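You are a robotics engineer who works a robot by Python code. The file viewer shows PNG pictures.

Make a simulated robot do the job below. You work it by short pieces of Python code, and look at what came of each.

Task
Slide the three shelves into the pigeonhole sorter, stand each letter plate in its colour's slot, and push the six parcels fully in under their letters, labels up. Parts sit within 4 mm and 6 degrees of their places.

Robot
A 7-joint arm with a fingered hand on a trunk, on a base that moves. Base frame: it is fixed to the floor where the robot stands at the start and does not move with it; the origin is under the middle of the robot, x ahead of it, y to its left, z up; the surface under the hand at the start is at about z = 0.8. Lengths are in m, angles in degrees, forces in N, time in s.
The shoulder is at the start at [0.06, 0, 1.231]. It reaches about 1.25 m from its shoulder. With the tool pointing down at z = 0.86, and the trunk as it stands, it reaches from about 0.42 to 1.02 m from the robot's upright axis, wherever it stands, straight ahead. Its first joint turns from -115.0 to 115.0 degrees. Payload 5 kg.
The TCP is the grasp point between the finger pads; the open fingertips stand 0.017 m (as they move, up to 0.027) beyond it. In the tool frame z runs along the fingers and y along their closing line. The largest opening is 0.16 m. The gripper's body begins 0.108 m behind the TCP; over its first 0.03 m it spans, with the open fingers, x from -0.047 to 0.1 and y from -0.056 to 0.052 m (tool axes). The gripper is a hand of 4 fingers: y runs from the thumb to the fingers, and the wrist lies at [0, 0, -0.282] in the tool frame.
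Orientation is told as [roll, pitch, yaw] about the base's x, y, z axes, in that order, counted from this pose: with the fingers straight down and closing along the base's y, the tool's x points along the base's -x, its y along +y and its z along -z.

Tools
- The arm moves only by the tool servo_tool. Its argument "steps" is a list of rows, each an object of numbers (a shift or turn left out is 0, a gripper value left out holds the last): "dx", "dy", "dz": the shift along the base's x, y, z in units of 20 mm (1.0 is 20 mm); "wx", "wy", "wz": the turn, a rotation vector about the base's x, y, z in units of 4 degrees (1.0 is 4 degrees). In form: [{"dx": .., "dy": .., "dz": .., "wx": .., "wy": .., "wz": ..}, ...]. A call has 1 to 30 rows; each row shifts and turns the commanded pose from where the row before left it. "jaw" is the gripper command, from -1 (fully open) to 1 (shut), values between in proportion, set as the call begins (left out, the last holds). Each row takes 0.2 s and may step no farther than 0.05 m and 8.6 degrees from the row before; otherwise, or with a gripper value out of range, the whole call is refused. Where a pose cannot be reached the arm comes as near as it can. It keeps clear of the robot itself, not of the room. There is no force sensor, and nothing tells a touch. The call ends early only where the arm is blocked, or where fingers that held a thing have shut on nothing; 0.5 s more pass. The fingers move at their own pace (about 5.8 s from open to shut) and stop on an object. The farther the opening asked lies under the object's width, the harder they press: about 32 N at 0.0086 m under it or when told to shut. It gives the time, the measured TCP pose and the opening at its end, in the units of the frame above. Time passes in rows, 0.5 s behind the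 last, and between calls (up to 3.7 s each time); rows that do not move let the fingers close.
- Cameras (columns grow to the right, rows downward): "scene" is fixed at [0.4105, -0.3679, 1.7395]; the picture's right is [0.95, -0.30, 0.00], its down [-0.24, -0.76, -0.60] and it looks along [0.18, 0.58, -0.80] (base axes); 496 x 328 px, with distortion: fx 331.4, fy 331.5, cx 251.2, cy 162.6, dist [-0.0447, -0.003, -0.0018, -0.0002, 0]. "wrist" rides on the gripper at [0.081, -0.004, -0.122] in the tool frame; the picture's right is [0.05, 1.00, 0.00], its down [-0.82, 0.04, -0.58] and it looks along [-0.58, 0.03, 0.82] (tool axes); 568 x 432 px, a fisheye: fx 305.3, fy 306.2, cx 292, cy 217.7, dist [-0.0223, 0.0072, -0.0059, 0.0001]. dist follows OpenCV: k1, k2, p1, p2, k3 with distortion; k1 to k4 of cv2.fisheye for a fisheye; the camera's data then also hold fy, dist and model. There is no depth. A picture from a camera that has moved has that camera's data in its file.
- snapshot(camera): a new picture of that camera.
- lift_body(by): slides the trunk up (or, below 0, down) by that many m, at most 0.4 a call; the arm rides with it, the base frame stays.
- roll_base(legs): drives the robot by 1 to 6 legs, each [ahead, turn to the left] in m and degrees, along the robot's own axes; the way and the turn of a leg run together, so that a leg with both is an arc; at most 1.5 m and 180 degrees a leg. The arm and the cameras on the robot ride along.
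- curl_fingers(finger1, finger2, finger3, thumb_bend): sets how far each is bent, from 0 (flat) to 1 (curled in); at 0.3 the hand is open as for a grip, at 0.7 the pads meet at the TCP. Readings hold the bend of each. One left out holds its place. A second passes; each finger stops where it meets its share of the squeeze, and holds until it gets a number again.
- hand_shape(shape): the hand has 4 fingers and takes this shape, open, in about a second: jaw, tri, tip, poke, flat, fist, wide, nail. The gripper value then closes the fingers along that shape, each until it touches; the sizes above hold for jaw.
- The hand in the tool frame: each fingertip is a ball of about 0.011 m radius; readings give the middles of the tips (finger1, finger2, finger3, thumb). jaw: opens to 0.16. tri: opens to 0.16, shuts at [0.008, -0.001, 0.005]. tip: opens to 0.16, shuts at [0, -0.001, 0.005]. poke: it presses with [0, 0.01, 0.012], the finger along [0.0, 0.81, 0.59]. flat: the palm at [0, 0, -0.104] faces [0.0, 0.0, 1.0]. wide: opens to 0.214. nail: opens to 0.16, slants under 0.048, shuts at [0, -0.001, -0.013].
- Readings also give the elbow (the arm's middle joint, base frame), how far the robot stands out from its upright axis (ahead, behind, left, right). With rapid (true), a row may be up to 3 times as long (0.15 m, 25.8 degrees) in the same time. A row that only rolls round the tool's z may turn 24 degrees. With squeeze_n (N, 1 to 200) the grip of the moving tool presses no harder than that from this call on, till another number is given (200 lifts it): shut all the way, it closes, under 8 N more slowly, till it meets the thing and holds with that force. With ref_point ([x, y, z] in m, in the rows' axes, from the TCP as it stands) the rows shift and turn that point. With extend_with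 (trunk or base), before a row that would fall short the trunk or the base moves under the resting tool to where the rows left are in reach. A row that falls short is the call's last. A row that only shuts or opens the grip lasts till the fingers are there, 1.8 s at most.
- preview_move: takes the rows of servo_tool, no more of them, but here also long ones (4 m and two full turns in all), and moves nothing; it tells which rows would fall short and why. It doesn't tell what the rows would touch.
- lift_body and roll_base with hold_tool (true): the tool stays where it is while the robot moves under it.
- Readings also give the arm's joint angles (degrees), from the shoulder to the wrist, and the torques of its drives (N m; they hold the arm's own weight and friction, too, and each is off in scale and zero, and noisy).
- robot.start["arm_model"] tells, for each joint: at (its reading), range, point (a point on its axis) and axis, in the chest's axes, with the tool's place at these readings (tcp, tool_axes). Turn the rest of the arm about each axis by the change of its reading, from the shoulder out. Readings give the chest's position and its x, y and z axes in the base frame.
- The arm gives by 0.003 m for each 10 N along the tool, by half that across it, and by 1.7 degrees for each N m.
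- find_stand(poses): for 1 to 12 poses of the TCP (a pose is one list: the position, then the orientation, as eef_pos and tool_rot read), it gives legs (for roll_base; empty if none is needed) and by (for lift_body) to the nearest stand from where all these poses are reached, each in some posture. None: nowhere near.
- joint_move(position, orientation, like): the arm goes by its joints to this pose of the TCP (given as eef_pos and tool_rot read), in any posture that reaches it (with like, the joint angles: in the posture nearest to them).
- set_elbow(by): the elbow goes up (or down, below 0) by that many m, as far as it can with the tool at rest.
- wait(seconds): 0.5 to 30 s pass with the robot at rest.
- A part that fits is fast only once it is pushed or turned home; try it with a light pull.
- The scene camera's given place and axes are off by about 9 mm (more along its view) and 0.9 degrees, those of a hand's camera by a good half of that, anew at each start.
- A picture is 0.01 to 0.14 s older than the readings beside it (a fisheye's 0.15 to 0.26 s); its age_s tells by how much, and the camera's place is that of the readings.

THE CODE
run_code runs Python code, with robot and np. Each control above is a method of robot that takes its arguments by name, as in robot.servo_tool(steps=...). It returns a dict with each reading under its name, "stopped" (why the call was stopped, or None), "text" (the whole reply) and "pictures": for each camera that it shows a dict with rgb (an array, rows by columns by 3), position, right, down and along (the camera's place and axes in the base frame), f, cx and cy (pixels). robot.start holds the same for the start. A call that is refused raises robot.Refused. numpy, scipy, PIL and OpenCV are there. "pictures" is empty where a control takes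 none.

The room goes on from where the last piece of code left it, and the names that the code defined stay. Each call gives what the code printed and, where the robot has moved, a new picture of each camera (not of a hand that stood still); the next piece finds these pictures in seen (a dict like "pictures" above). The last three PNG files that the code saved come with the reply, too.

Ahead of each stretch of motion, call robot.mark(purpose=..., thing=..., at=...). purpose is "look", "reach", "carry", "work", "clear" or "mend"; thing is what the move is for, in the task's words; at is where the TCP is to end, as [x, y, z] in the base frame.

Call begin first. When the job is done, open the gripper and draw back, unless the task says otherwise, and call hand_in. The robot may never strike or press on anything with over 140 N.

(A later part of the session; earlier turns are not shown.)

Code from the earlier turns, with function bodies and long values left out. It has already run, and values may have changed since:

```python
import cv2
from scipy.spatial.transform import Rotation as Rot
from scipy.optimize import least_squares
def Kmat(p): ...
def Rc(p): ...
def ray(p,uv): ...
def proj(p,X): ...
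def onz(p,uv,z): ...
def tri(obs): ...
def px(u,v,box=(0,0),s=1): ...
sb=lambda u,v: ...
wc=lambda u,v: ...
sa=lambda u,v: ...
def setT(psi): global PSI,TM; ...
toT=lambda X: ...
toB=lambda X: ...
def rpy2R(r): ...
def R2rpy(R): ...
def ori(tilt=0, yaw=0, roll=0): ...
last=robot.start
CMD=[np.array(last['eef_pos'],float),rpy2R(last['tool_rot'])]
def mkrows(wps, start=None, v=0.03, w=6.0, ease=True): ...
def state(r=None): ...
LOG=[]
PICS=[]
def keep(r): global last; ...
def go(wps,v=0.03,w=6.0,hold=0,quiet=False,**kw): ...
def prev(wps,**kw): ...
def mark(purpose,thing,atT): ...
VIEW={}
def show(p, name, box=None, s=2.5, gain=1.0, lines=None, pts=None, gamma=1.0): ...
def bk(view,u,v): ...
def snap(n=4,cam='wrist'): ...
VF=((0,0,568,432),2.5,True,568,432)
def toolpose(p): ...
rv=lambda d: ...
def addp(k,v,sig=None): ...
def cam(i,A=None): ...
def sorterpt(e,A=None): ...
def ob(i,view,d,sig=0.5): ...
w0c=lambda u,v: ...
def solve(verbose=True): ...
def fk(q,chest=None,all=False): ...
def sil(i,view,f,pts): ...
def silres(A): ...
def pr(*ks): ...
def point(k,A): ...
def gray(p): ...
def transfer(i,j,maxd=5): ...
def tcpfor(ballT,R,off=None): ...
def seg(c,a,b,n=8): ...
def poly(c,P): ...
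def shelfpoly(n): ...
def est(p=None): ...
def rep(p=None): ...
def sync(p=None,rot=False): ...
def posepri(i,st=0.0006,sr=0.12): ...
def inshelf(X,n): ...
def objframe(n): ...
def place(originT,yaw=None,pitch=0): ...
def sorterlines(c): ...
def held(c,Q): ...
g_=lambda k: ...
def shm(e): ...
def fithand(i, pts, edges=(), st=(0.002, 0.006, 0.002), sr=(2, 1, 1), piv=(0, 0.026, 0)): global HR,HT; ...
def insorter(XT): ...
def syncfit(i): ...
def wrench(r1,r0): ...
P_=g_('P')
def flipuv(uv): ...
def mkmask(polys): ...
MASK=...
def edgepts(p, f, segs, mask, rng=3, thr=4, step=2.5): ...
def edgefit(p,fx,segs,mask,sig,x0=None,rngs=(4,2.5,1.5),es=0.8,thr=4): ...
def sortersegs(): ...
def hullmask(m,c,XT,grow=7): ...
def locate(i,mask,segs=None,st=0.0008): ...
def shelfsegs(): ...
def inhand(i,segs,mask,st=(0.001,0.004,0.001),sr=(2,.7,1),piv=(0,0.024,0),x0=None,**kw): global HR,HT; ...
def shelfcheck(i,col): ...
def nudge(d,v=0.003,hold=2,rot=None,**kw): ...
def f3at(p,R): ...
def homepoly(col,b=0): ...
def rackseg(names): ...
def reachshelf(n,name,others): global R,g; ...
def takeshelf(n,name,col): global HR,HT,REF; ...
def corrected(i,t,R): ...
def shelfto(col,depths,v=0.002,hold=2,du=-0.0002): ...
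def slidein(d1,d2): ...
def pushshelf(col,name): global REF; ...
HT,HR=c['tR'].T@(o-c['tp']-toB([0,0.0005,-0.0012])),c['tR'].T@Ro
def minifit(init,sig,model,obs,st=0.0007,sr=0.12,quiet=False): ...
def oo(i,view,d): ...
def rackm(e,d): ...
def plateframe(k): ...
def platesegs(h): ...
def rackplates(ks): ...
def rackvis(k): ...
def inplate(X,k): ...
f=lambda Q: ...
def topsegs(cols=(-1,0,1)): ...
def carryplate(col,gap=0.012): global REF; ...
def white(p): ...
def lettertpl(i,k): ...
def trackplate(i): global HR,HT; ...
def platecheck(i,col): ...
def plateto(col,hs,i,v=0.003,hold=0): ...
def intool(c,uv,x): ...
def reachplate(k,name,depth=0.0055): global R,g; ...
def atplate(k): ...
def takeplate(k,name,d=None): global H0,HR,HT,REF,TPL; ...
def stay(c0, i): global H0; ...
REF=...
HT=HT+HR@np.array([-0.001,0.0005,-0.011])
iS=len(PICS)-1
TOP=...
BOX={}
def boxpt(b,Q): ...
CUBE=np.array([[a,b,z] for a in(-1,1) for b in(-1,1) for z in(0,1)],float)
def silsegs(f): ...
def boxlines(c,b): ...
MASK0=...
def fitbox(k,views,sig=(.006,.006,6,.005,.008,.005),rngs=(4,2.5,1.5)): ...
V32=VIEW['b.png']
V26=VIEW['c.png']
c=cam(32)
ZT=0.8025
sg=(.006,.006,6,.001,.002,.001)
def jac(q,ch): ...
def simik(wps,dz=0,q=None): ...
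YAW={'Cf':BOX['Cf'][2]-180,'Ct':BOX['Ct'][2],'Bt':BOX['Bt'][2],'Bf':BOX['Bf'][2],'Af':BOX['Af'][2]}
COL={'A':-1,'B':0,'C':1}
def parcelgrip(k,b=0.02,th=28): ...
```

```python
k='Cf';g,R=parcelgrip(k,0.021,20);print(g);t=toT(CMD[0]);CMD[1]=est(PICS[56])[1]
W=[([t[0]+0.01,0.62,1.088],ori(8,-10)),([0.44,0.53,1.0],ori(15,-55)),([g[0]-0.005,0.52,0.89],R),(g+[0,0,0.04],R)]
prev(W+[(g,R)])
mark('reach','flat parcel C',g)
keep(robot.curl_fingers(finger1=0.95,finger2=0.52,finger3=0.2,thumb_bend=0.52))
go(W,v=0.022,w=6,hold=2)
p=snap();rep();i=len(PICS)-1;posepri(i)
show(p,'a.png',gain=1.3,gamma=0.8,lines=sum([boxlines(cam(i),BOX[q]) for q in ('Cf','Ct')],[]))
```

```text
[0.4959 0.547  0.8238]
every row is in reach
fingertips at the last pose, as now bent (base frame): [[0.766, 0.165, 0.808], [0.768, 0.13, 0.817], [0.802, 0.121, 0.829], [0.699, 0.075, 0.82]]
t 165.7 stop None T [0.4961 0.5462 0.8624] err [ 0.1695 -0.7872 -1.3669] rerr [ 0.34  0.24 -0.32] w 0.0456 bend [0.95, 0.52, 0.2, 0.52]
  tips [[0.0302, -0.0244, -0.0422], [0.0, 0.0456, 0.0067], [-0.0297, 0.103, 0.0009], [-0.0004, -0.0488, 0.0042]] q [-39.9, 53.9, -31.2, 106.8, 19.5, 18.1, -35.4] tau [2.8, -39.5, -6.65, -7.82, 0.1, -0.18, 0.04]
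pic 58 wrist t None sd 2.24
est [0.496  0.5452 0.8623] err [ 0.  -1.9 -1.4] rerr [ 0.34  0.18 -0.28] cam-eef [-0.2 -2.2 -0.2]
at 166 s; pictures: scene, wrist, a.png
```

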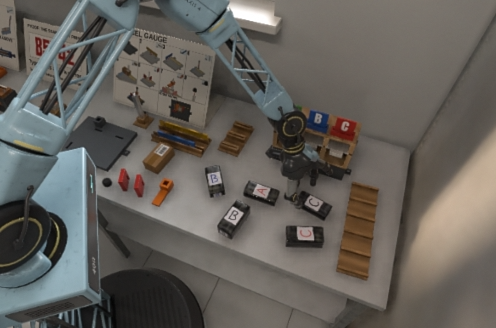

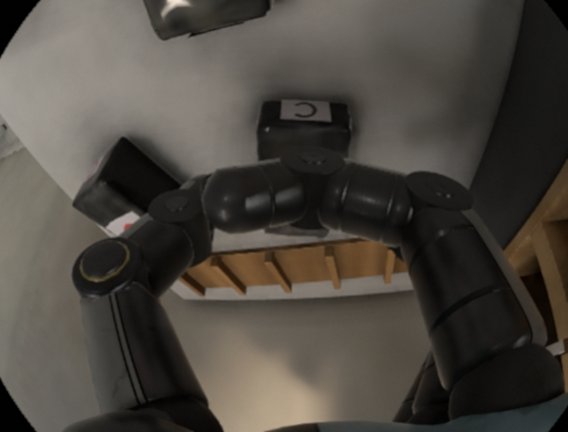

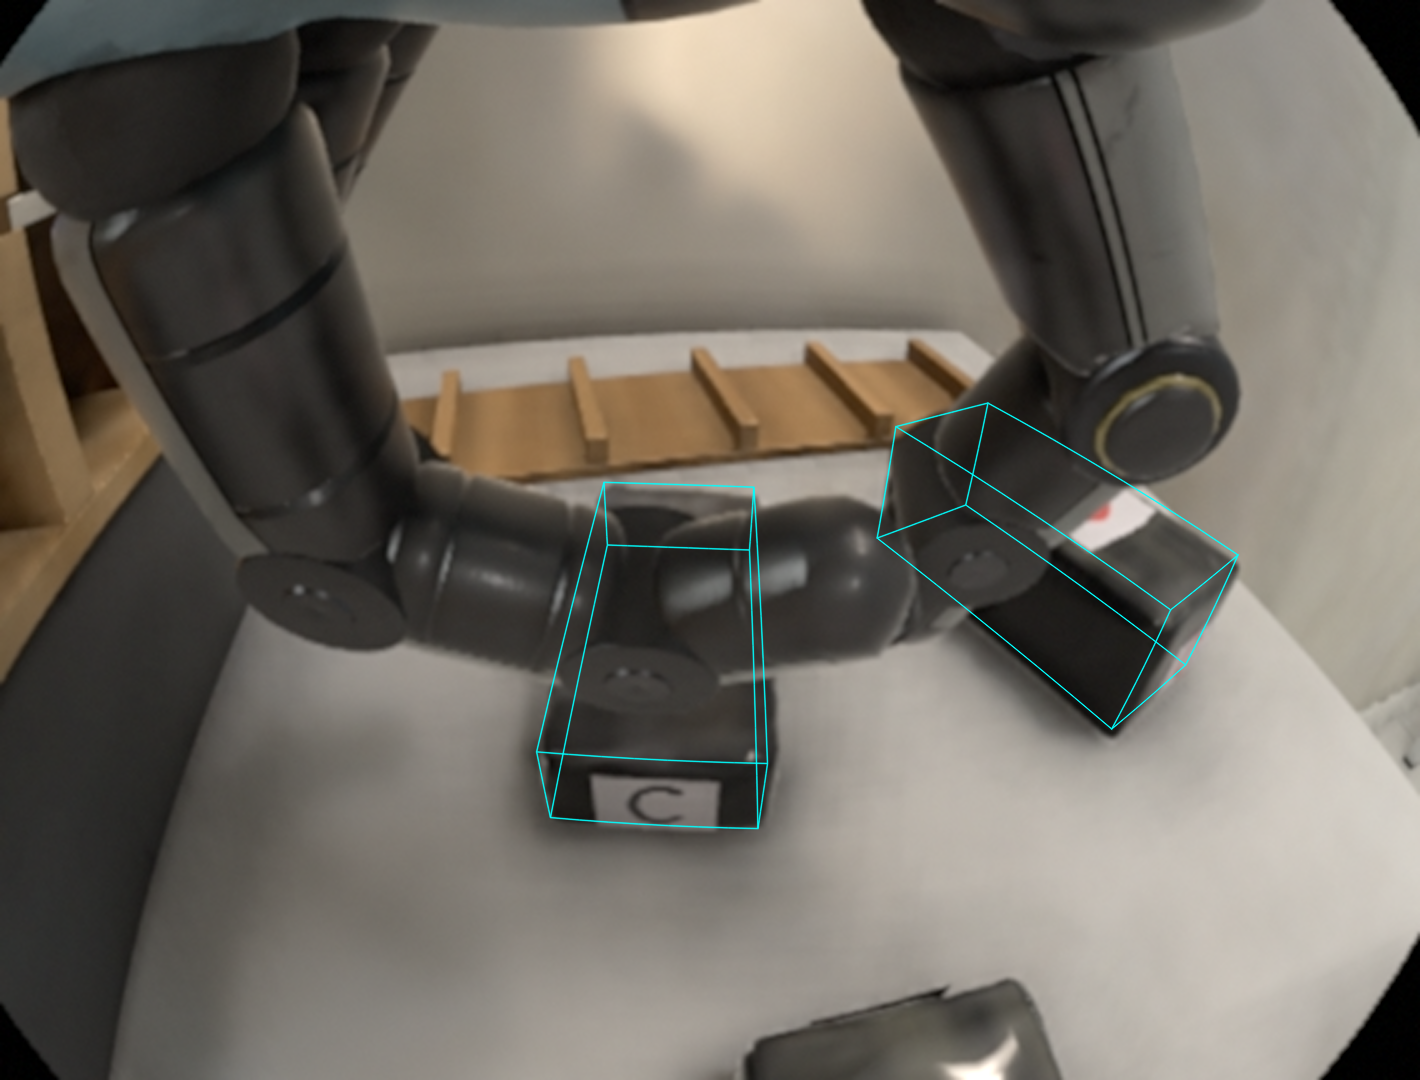

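```python
def boxframe(k): B=BOX[k];return toB([B[0],B[1],ZT]),TM@rv([0,0,YAW[k]])
def pbox(k): B=BOX[k];return CUBE*[B[3]/2,B[4]/2,B[5]]
def heldlines(c,k):
    X=held(c,pbox(k));return [seg(c,X[a],X[b]) for a in range(8) for b in range(a+1,8) if (CUBE[a]!=CUBE[b]).sum()==1]
def takeparcel(k,name,g,R,f2=0.622,th=0.60):
    global HT,HR,REF,IG
    go([(g,R)],v=0.01)
    keep(robot.curl_fingers(finger2=f2,thumb_bend=th));state();REF=LOG[-1]
    p=snap();IG=i=len(PICS)-1;posepri(i);c=cam(i);o,Ro=boxframe(k);HT,HR=c['tR'].T@(o-c['tp']),c['tR'].T@Ro
    show(p,'a.png',(160,110,380,330),4,gain=1.6,gamma=0.7,lines=heldlines(c,k))
    mark('carry',name,sorterpt((COL[k[0]]*P_,-0.04,0.97 if k[1]=='f' else 0.914)))
    go([(g+[0,0,0.003],R),(g+[0,0,0.04],R)],v=0.01)
    p=snap();show(p,'b.png',(160,110,380,330),4,gain=1.6,gamma=0.7,lines=heldlines(c,k))
g=g+[0,-0.0005,0]
takeparcel('Cf','flat parcel C',g,R)
```

```text
t 167.4 stop None T [0.4954 0.546  0.8228] err [-0.5603 -0.5048 -0.9669] rerr [ 0.34  0.24 -0.32] w 0.0456 bend [0.95, 0.52, 0.2, 0.52]
  tips [[0.0302, -0.0244, -0.0422], [0.0, 0.0456, 0.0067], [-0.0297, 0.103, 0.0009], [-0.0004, -0.0488, 0.0042]] q [-38.4, 57.4, -29.0, 105.6, 20.1, 15.5, -34.9] tau [2.98, -40.47, -7.16, -6.78, -0.07, -0.19, 0.09]
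t 168.6 stop None T [0.4962 0.5454 0.8248] err [ 0.2334 -1.145   1.0331] rerr [ 0.52  0.2  -0.16] w 0.0403 bend [0.95, 0.54, 0.2, 0.61]
  tips [[0.0302, -0.0244, -0.0422], [-0.0005, 0.0422, 0.0095], [-0.0297, 0.103, 0.0009], [0.0001, -0.0301, 0.0041]] q [-38.4, 57.2, -29.0, 105.8, 20.1, 15.3, -34.9] tau [2.36, -38.45, -5.67, -6.76, 0.1, -0.18, 0.11]
pic 59 wrist t None sd 0.64
t 170.1 stop None T [0.4946 0.5471 0.8639] err [-1.3157  0.558   0.1331] rerr [ 0.43  0.22 -0.09] w 0.0391 bend [0.95, 0.53, 0.2, 0.61]
  tips [[0.0302, -0.0244, -0.0422], [0.0005, 0.0441, 0.009], [-0.0297, 0.103, 0.0009], [-0.0003, -0.0269, 0.0028]] q [-39.7, 53.8, -30.8, 106.7, 18.7, 18.2, -34.6] tau [2.21, -39.85, -8.09, -8.09, -0.18, -0.27, 0.19]
pic 60 wrist t None sd 1.08
at 170 s; pictures: scene, wrist, a.png, b.png
```

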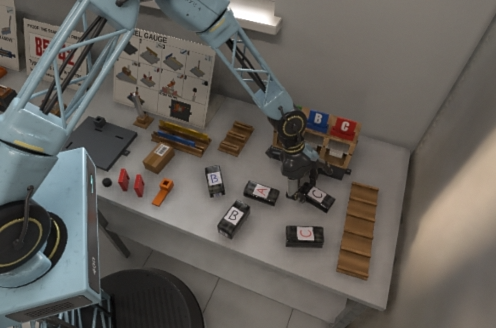

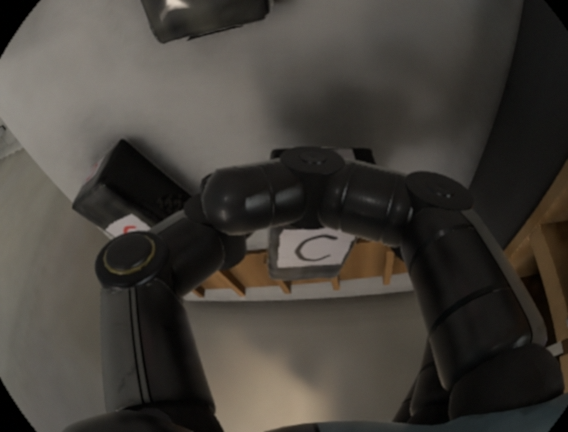

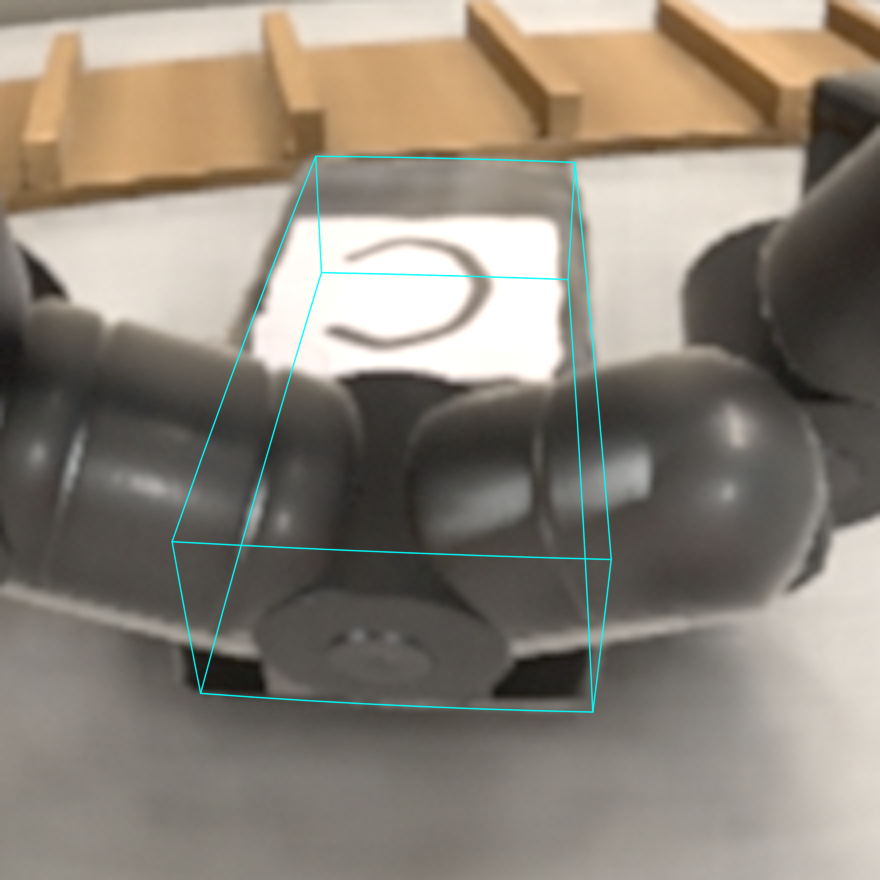

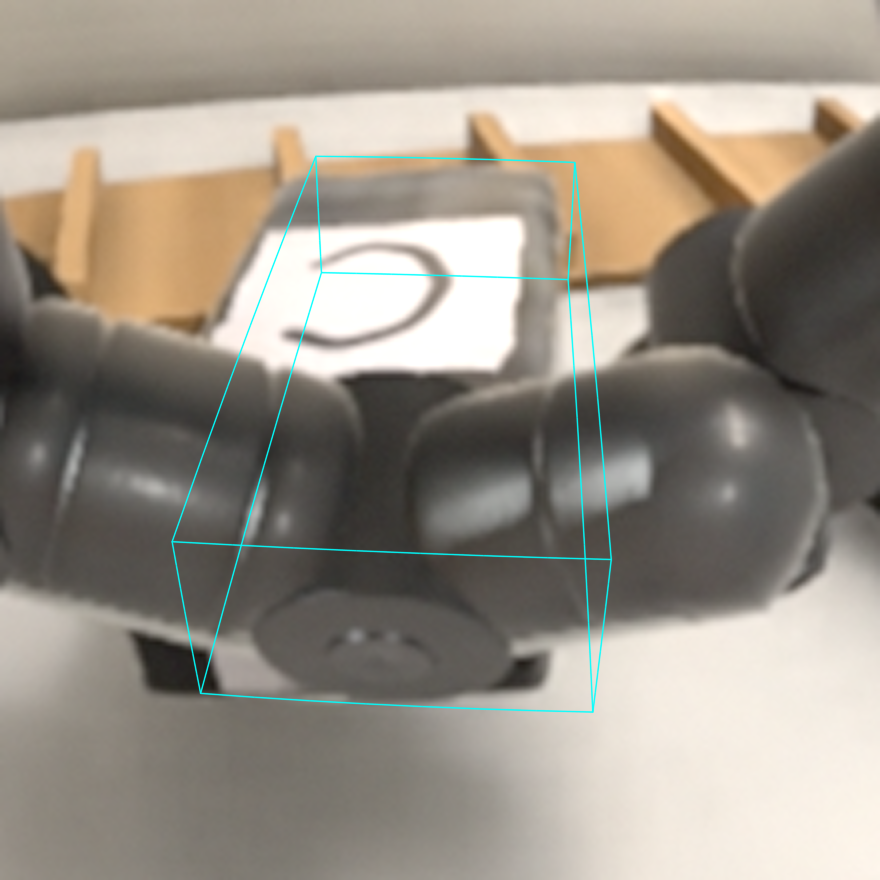

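```python
def parcelhand(i,k,x0=None,rngs=(9,5,2.5)):
    global HT,HR
    c=cam(i);sc=np.array([BOX[k][3]/2,BOX[k][4]/2,BOX[k][5]]);tp=np.array(PICS[i]['tips']);mid=(tp[1]+tp[3])/2+[0,0.0006,0]
    piv=HR.T@(mid-HT);HT=HT+HR@np.array([piv[0],0,0]);piv[0]=0
    S=[(a*sc,b*sc) for a,b in silsegs(lambda Q:proj(c,toB(held(c,Q*sc))))]
    inhand(i,S,MASK,st=(.001,.0012,.001),sr=(4,4,3),piv=piv,x0=x0,rngs=rngs,es=1.5,thr=5)
    print('grip at',(piv*1000).round(1),'parcel rot',np.degrees(Rot.from_matrix((c['tR']@np.linalg.inv(ori(20))@TM).T@c['tR']@HR).as_rotvec()).round(1))
BOX['Cf'][3]=0.048;HT=HT+HR@np.array([0,0,0.0015])
posepri(60);parcelhand(60,'Cf',x0=[0,0,0,-2,-4,0])
show(PICS[60],'b.png',(160,110,380,330),4,gain=1.6,gamma=0.7,lines=heldlines(cam(60),'Cf'))
```

```text
inhand n 45 mad 0.38 [0.  0.4 0.3] [-0.54 -3.14  2.45] sd [0.4 0.3 0.8] [0.4  1.59 0.72]
grip at [  0.  -32.1  15.7] parcel rot [-0.4 -3.6  2.6]
at 170 s; pictures: b.png
```

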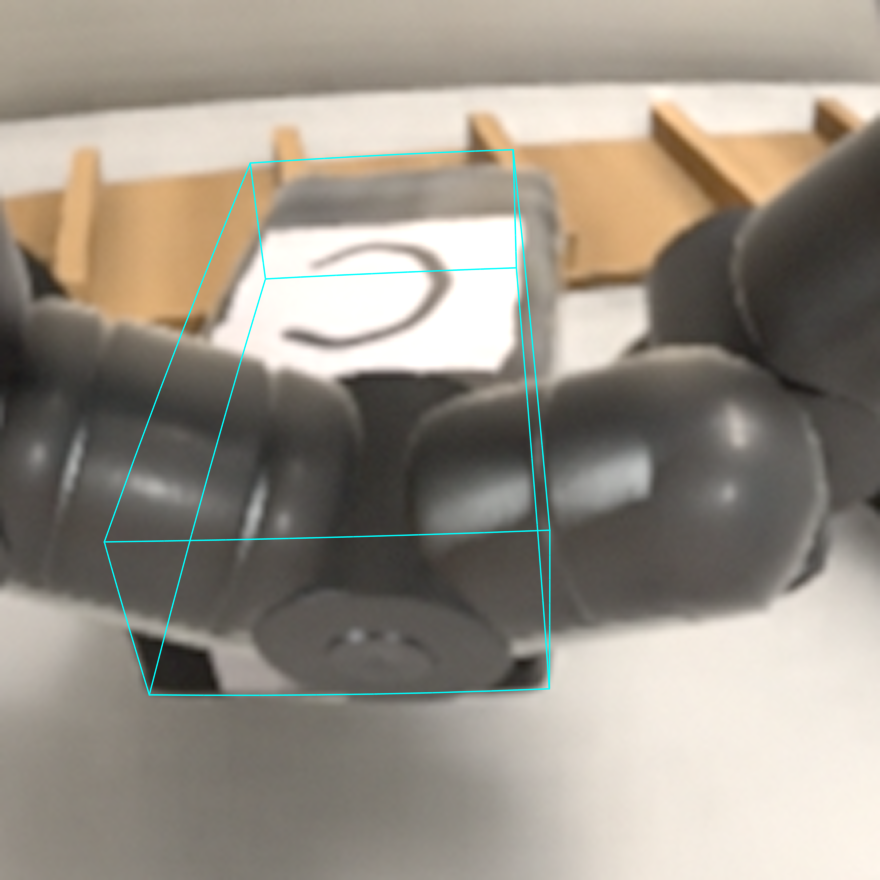

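```python
import inspect
HT60,HR60=HT.copy(),HR.copy()
piv=np.array([0,-0.032,0.016])
def turnheld(r,d=(0,0,0),base=None):
    global HT,HR
    T0,R0_=base or (HT,HR)
    Rn=R0_@rv(r);HT=T0+R0_@piv-Rn@piv+R0_@np.array(d,float)/1000;HR=Rn
turnheld([-1.8,0,-4],base=(HT60,HR60))
c=cam(60)
show(PICS[60],'a.png',(160,110,380,330),4,gain=1.6,gamma=0.7,lines=heldlines(c,'Cf'))
show(PICS[60],'b.png',(160,110,380,330),4,gain=1.6,gamma=0.7)
show(PICS[60],'c.png',None,2,gain=1.3,gamma=0.8)
print(BOX,YAW)
```

```text
{'Bf': array([ 0.2013,  0.504 , 36.3286,  0.0449,  0.1065,  0.023 ]), 'Af': array([  0.3625,   0.5178, -89.0684,   0.0456,   0.1065,   0.0236]), 'Bt': array([ 0.3214,  0.3948, -9.7755,  0.0457,  0.104 ,  0.0434]), 'Cf': array([ 0.5296,  0.5401, 78.8253,  0.048 ,  0.1078,  0.024 ]), 'Ct': array([  0.5376,   0.4207, -69.3602,   0.0464,   0.1053,   0.0426]), 'At': array([ 0.551,  0.825, 76.   ,  0.046,  0.106,  0.044])} {'Cf': np.float64(-101.17470842498332), 'Ct': np.float64(-69.36016114001382), 'Bt': np.float64(-9.775506059381026), 'Bf': np.float64(36.32861085492254), 'Af': np.float64(-89.06838548870243)}
at 170 s; pictures: a.png, b.png, c.png
```

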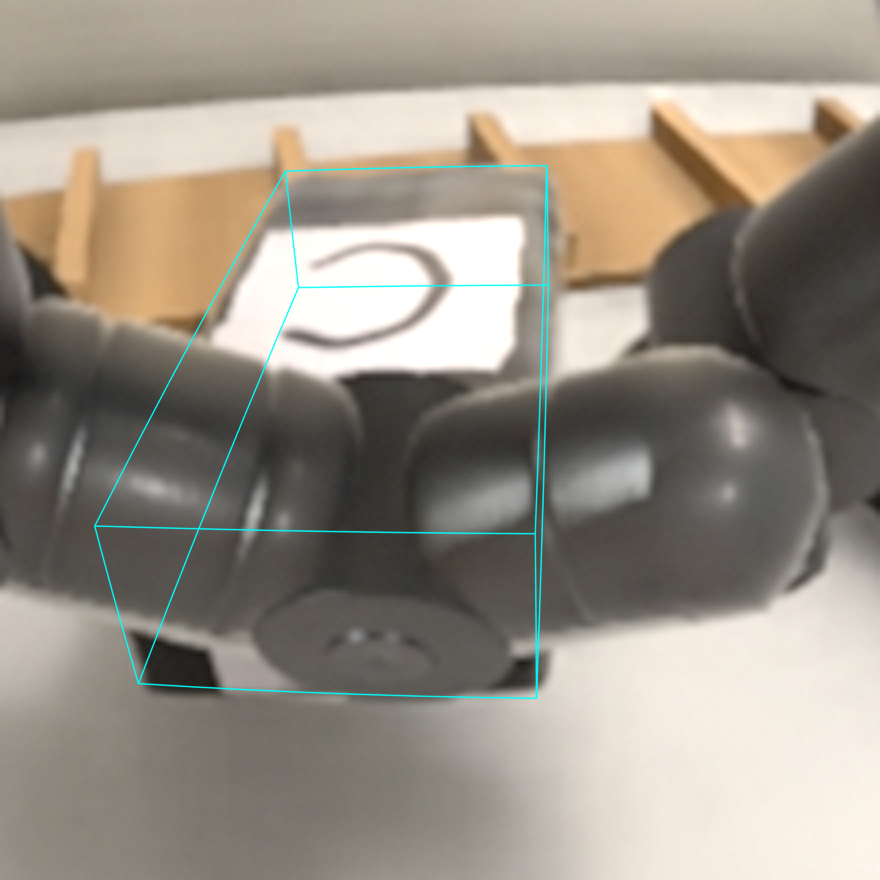

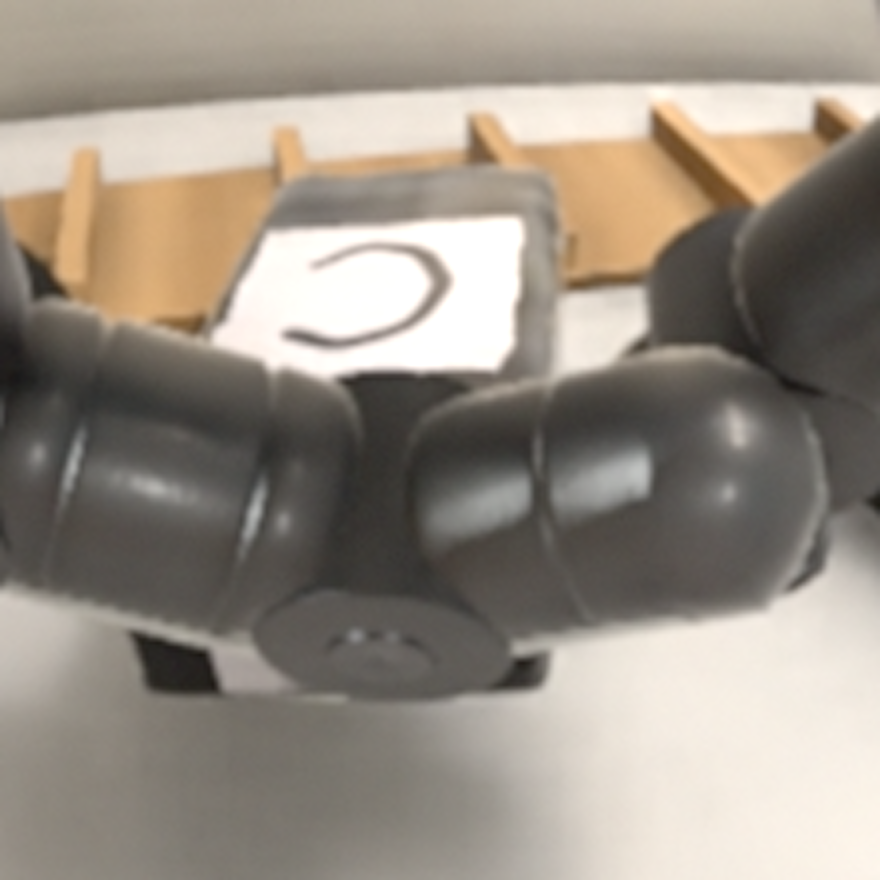

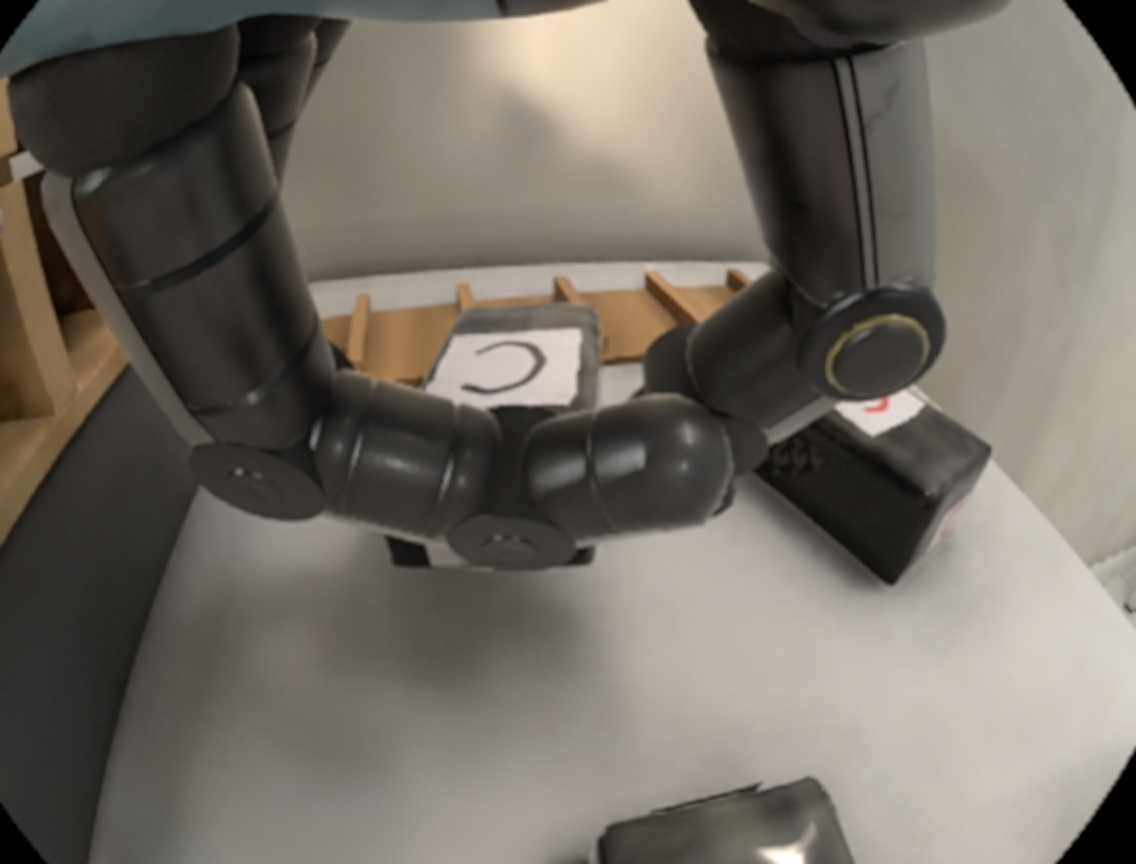

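```python
turnheld([0,0,-0.3],(0.8,0,0))
def cellpt(k,ins,dz=None):
    # origin of parcel k with its front end 'ins' inside the face
    z0=0.9475 if k[1]=='f' else 0.8795
    return sorterpt((COL[k[0]]*P_,ins-BOX[k][4]/2,z0+((0.007 if k[1]=='f' else 0.005) if dz is None else dz)))
t,R=place(cellpt('Cf',-0.024));print(t,np.degrees(Rot.from_matrix(R@ori(20).T).as_rotvec()))
s=toT(CMD[0])
wps=[([0.498,0.526,0.893],ori(20,-97)),([0.512,0.525,0.94],ori(20,-65)),([0.535,0.54,0.968],ori(20,-25)),(t,R)]
prev(wps)
go(wps,hold=2)
p=snap();i=len(PICS)-1
E=locate(i,hullmask(MASK,(posepri(i),cam(i))[1],held(cam(i),pbox('Cf'))))
c=cam(i)
show(p,'a.png',(130,40,430,330),3.2,gain=1.4,gamma=0.7,lines=heldlines(c,'Cf')+sorterlines(c))
show(p,'b.png',None,2,gain=1.3,gamma=0.8)
print((insorter(held(c,pbox('Cf')))*1000).round(1))
```

```text
[0.5563 0.563  0.9753] [3.9063 1.5653 2.1608]
every row is in reach
fingertips at the last pose, as now bent (base frame): [[0.781, 0.026, 1.001], [0.754, 0.106, 0.97], [0.724, 0.161, 0.993], [0.809, 0.061, 0.971]]
t 174.6 stop None T [0.5575 0.5629 0.9756] err [ 1.2072 -0.139   0.3041] rerr [-0.23  0.41 -0.08] w 0.039 bend [0.95, 0.53, 0.2, 0.61]
  tips [[0.0302, -0.0244, -0.0422], [0.0005, 0.0441, 0.009], [-0.0297, 0.103, 0.0009], [-0.0003, -0.0269, 0.0028]] q [30.0, 49.2, 40.0, 100.8, -18.5, 29.0, -129.8] tau [2.24, -38.52, 10.98, -10.51, 0.66, -0.29, 0.15]
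pic 61 wrist t None sd 1.33
locate 61 n 273 mad 0.16 d [-0.4  0.4 -0.4] [ 0.02 -0.14  0.09] err [1.3 0.7 0.2]
[[  57.5 -131.1  954.9]
 [  57.6 -131.1  978.9]
 [  57.5  -23.4  954.8]
 [  57.6  -23.3  978.7]
 [ 105.5 -131.1  954.6]
 [ 105.6 -131.1  978.6]
 [ 105.5  -23.4  954.5]
 [ 105.6  -23.3  978.5]]
at 175 s; pictures: scene, wrist, a.png, b.png
```

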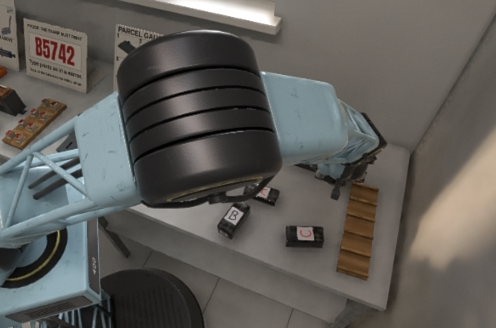

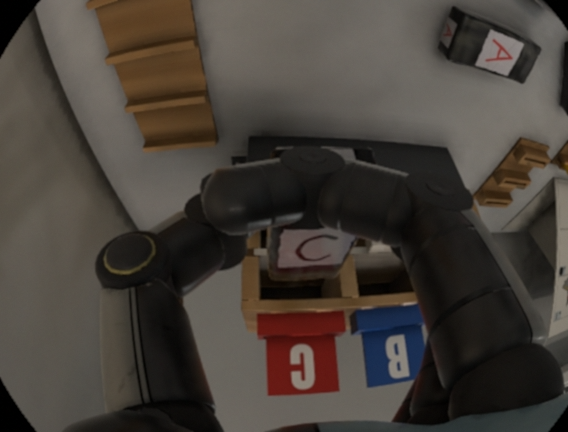

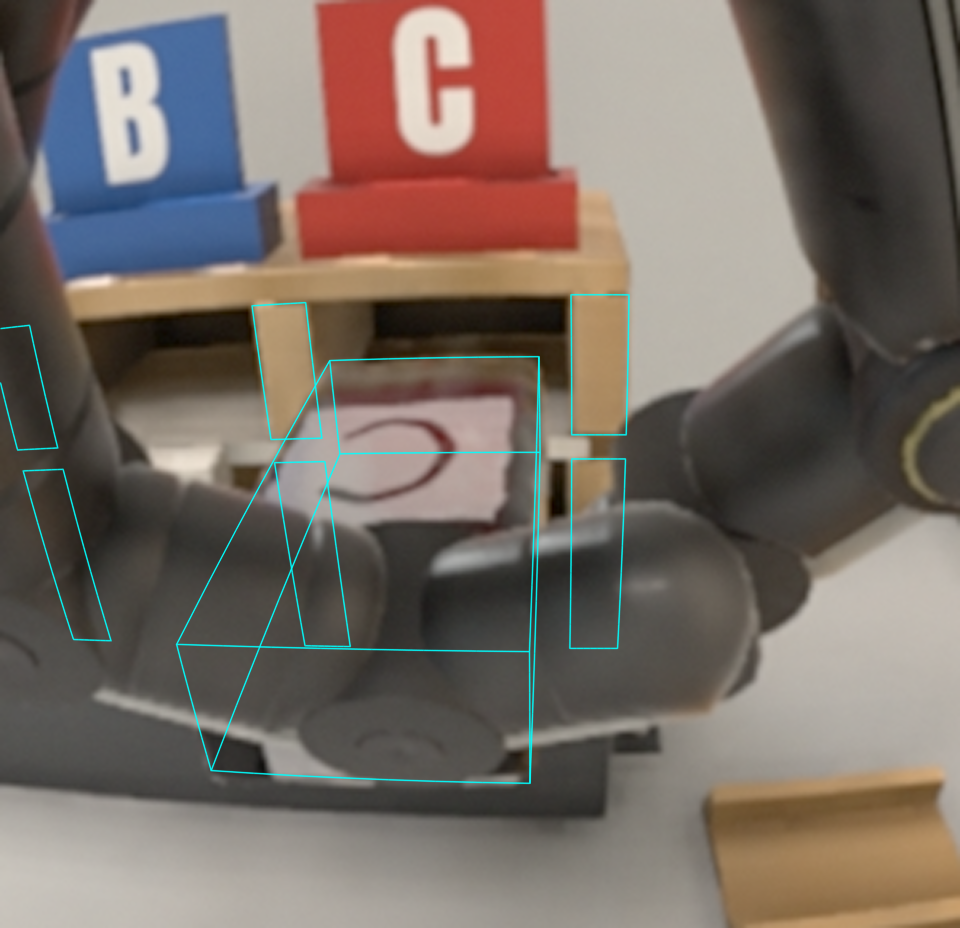

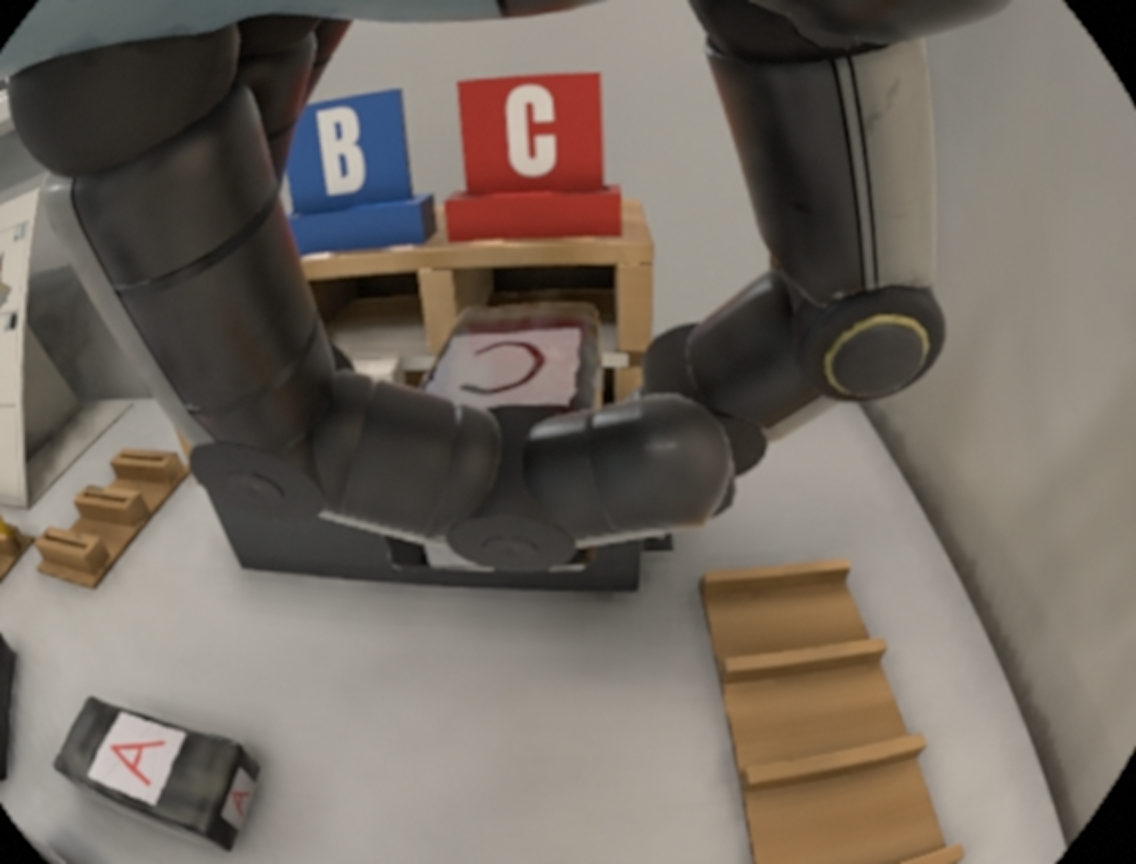

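```python
REF=LOG[-1]
def tipsS(t,R,tips=None): return (insorter(np.array([np.array(t)+toT(R@np.array(q)) for q in (tips or last['fingertips'])]))*1000).round(1)
t1,R1=corrected(61,*place(cellpt('Cf',0.036,0.006)))
t2,R2=corrected(61,*place(cellpt('Cf',0.048,0.001)))
print(tipsS(t2,R2))
go([(t1,R1),(t2,R2)],v=0.012,hold=2);print(wrench(LOG[-1],REF))
def look(k=None,box=(130,40,430,330),extra=None,mask=None):
    p=snap();i=len(PICS)-1;posepri(i);m=MASK if mask is None else mask
    if k: m=hullmask(m,cam(i),held(cam(i),pbox(k)))
    locate(i,m);c=cam(i)
    show(p,'a.png',box,3.2,gain=1.5,gamma=0.7,lines=(heldlines(c,k) if k else [])+sorterlines(c)+(extra(c) if extra else []))
    show(p,'b.png',None,2,gain=1.4,gamma=0.75)
    if k: print((insorter(held(c,pbox(k)))*1000).round(1).T)
    print(tipsS(toT(c['tp']),c['tR']))
    return i
i=look('Cf')
```

```text
[[115.7 -83.6 995.3]
 [ 43.8 -39.  963.2]
 [-14.7 -15.9 985.5]
 [115.  -38.4 965. ]]
t 176.7 stop None T [0.555  0.632  0.9705] err [ 0.5628 -2.2911  1.4056] rerr [ 0.    0.36 -0.02] w 0.0386 bend [0.95, 0.53, 0.2, 0.61]
  tips [[0.0302, -0.0244, -0.0422], [0.0005, 0.0441, 0.009], [-0.0297, 0.103, 0.0009], [-0.0003, -0.0269, 0.0028]] q [22.7, 52.3, 38.1, 93.6, -19.2, 30.7, -126.0] tau [2.65, -40.87, 10.23, -10.8, 0.53, -0.33, 0.16]
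[ 0.7 -1.2  1.8]
pic 62 wrist t None sd 5.3
locate 62 n 445 mad 0.19 d [0.4 0.1 0. ] [-0.1   0.15  0.11] err [ 0.7 -1.7  0.8]
[[ 55.7  55.8  55.6  55.7 103.7 103.8 103.6 103.7]
 [-62.2 -62.1  45.6  45.6 -62.1 -62.1  45.6  45.7]
 [949.2 973.2 949.  972.9 949.1 973.1 948.9 972.8]]
[[116.6 -85.1 996.1]
 [ 44.4 -40.8 964.3]
 [-13.9 -17.7 986.9]
 [115.6 -40.  965.6]]
at 177 s; pictures: scene, wrist, a.png, b.png
```

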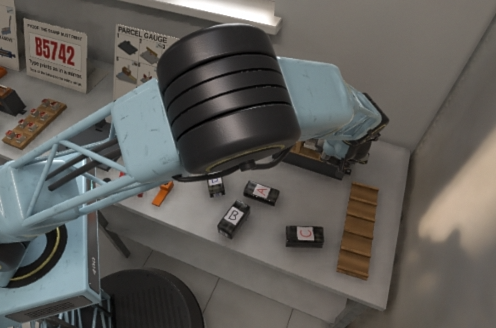

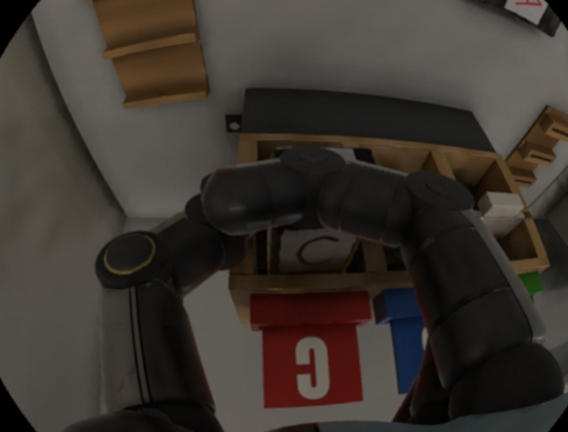

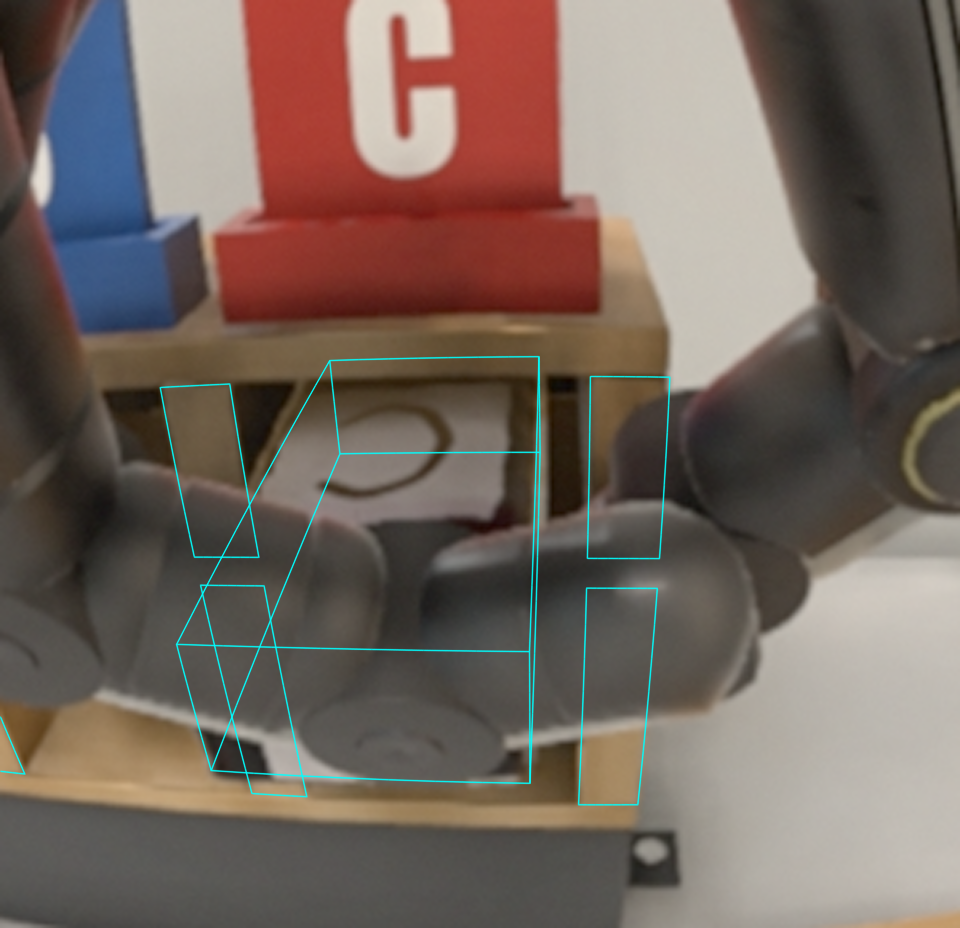

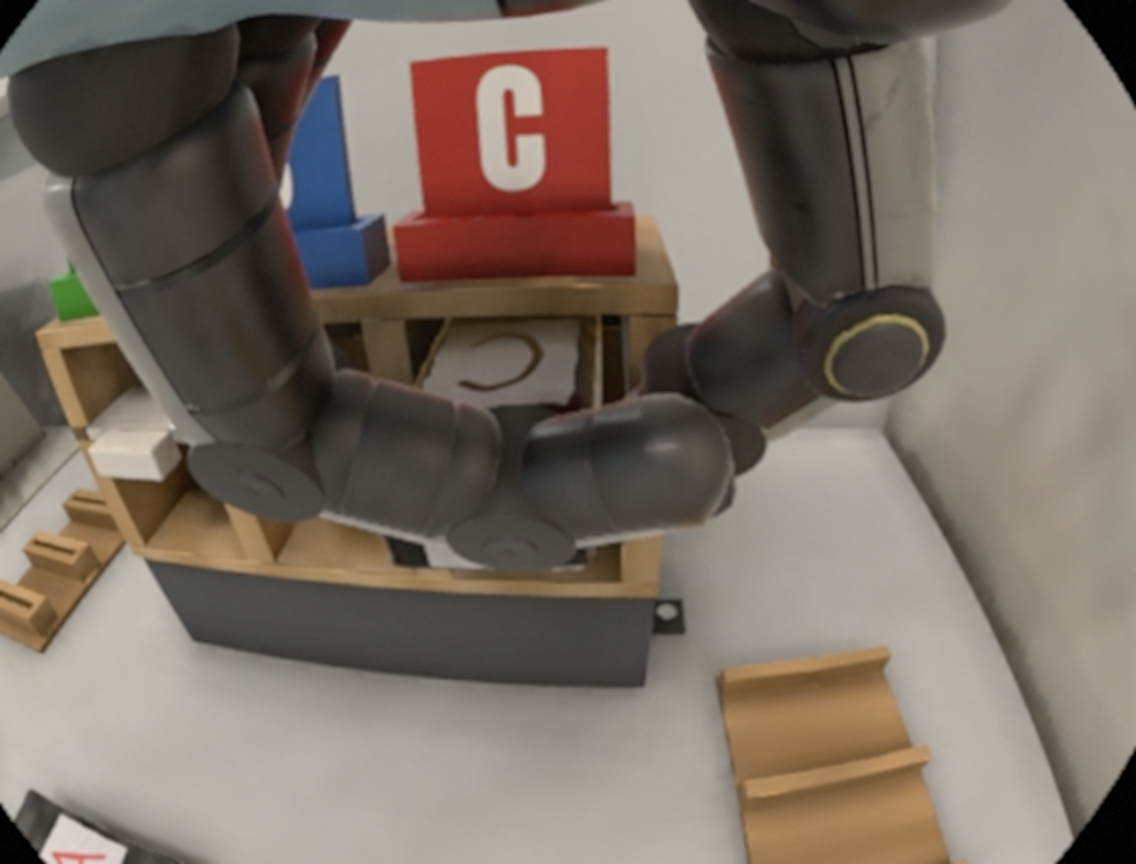

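```python
nudge([0.3,2.5,-1.2],hold=0)
def thumbat(p,R,tip=None): return tcpfor(sorterpt(p),R,np.array(tip or last['fingertips'][3]))
RP=ori(20,13)
mark('reach','flat parcel C',thumbat((P_,-0.078,0.9605),RP,[0,-0.044,0.004]))
keep(robot.curl_fingers(finger2=0.49,thumb_bend=0.53));state()
s=toT(CMD[0])
go([(s+[0,-0.040,0],CMD[1]),(thumbat((P_+0.022,-0.082,0.961),ori(20,8)),ori(20,8)),(thumbat((P_,-0.078,0.9605),RP),RP)],v=0.02,hold=2)
i=look()
```

```text
t 177.3 stop None T [0.5543 0.6353 0.9699] err [-0.4864 -1.5282  2.0056] rerr [ 0.    0.36 -0.02] w 0.0386 bend [0.95, 0.53, 0.2, 0.62]
  tips [[0.0302, -0.0244, -0.0422], [0.0005, 0.0441, 0.009], [-0.0297, 0.103, 0.0009], [-0.0003, -0.0269, 0.0028]] q [22.5, 52.5, 38.1, 93.3, -19.2, 30.9, -125.9] tau [1.44, -39.84, 10.31, -10.13, 0.5, -0.23, 0.08]
force [ 0.1 -0.4  0.1]
t 178.4 stop None T [0.5547 0.6353 0.968 ] err [-0.0639 -1.5667  0.1056] rerr [ 0.    0.26 -0.06] w 0.0443 bend [0.95, 0.49, 0.2, 0.52]
  tips [[0.0302, -0.0244, -0.0422], [0.0004, 0.0531, 0.0076], [-0.0297, 0.103, 0.0009], [0.0003, -0.047, 0.0034]] q [22.3, 52.5, 37.9, 93.3, -19.3, 30.7, -125.8] tau [1.93, -41.22, 10.19, -11.71, 0.53, -0.17, 0.12]
t 180.1 stop None T [0.5007 0.5861 0.9654] err [-0.4224  0.754   1.6024] rerr [-0.33  0.12  0.07] w 0.0445 bend [0.95, 0.49, 0.2, 0.52]
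  tips [[0.0302, -0.0244, -0.0422], [0.0004, 0.0531, 0.0076], [-0.0297, 0.103, 0.0009], [0.0003, -0.047, 0.0034]] q [25.0, 48.0, 39.4, 104.3, -24.1, 27.2, -131.1] tau [1.96, -37.04, 10.16, -10.2, 0.42, -0.12, 0.07]
pic 63 wrist t None sd 2.5
locate 63 n 396 mad 0.14 d [ 0.6  0.  -0.3] [ 0.06 -0.16  0.08] err [ 1.1 -0.1  1.1]
[[  68.9 -125.5  994.4]
 [ -16.6  -98.7  957.7]
 [ -70.9  -84.2  974.2]
 [  81.4  -78.   961.6]]
at 180 s; pictures: scene, wrist, a.png, b.png
```

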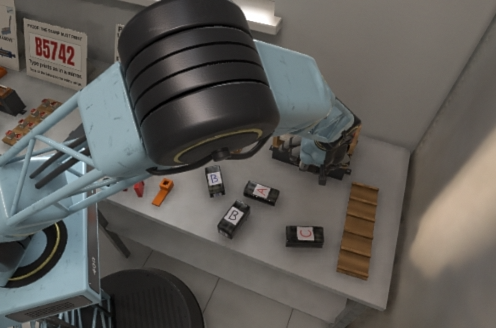

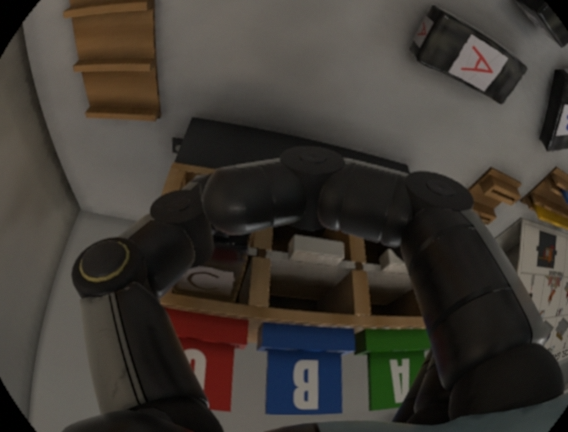

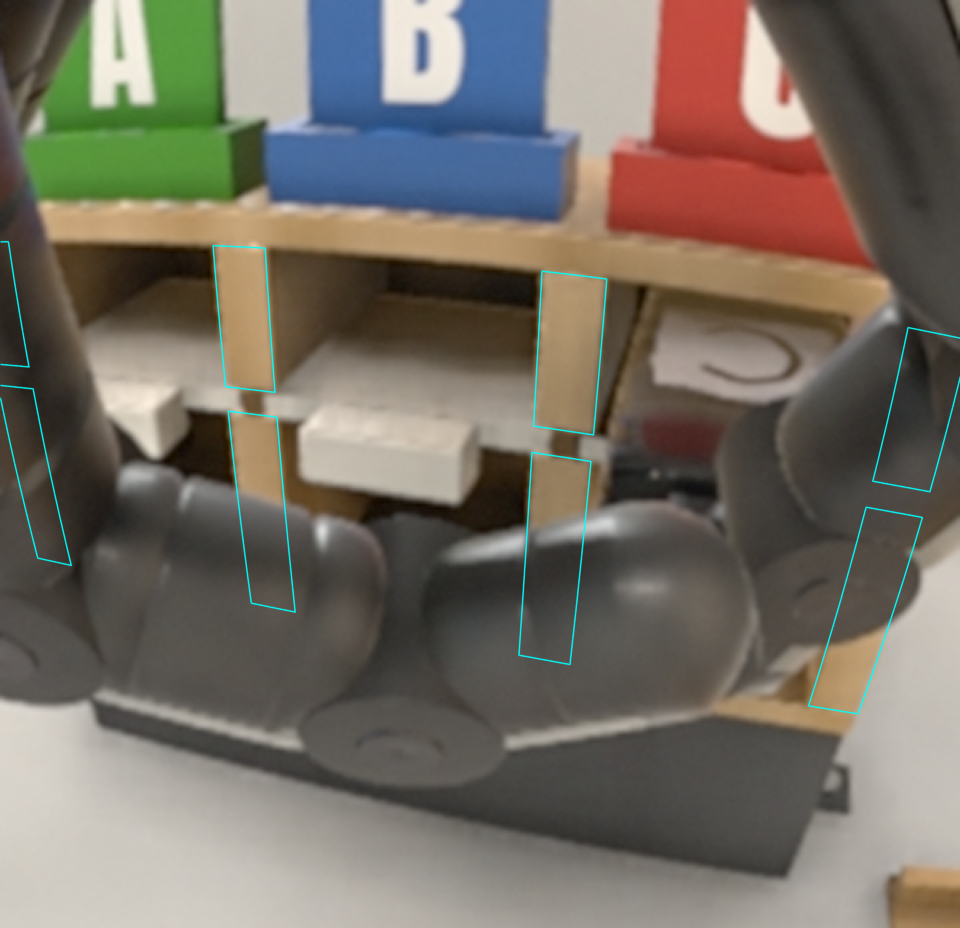

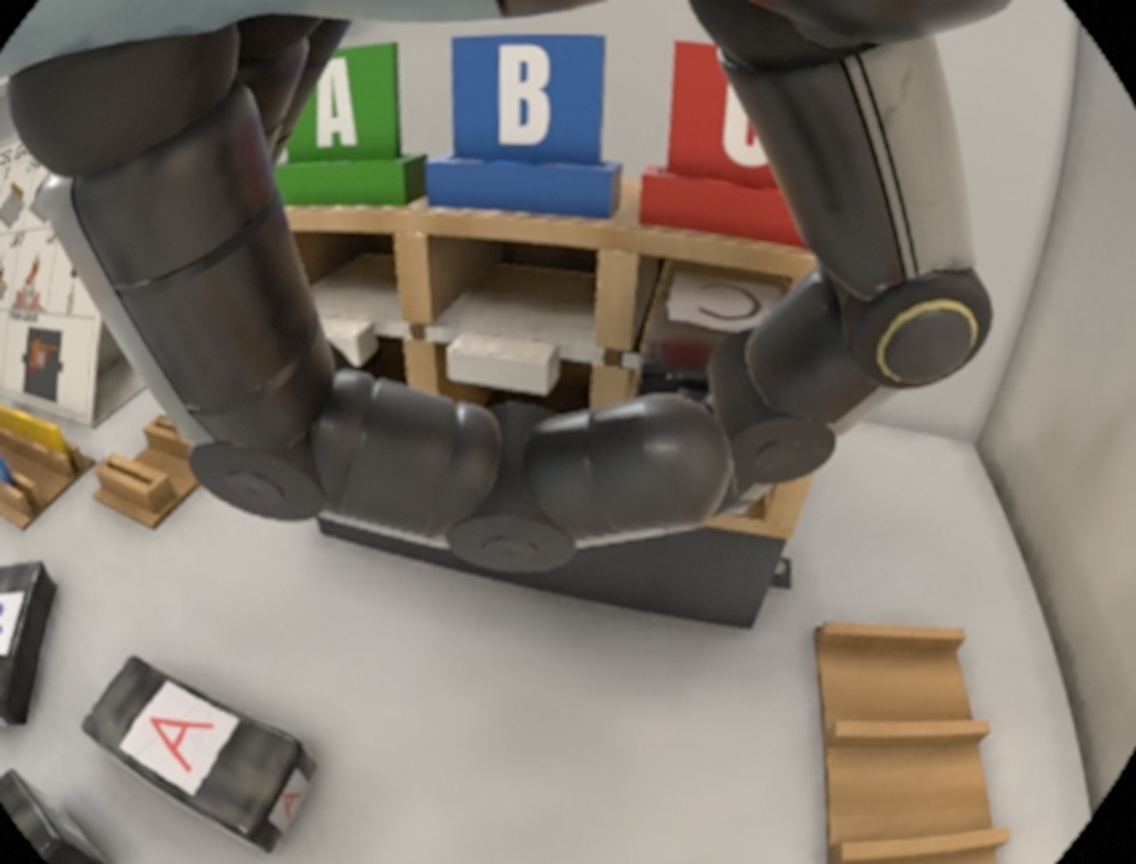

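```python
def cellbox(k,ins,da=0,yaw=0,dz=0):
    o=cellpt(k,ins,dz)+rv([0,0,g_('ya')])@[da,0,0];return o+pbox(k)@rv([0,0,g_('ya')+yaw]).T
def xlines(c,X): return [seg(c,X[a],X[b]) for a in range(8) for b in range(a+1,8) if (CUBE[a]!=CUBE[b]).sum()==1]
c=cam(63)
show(PICS[63],'a.png',(280,100,440,260),6,gain=1.7,gamma=0.7,lines=xlines(c,cellbox('Cf',0.049)))
show(PICS[63],'b.png',(280,100,440,260),6,gain=1.7,gamma=0.7)
```

```text
at 180 s; pictures: a.png, b.png
```

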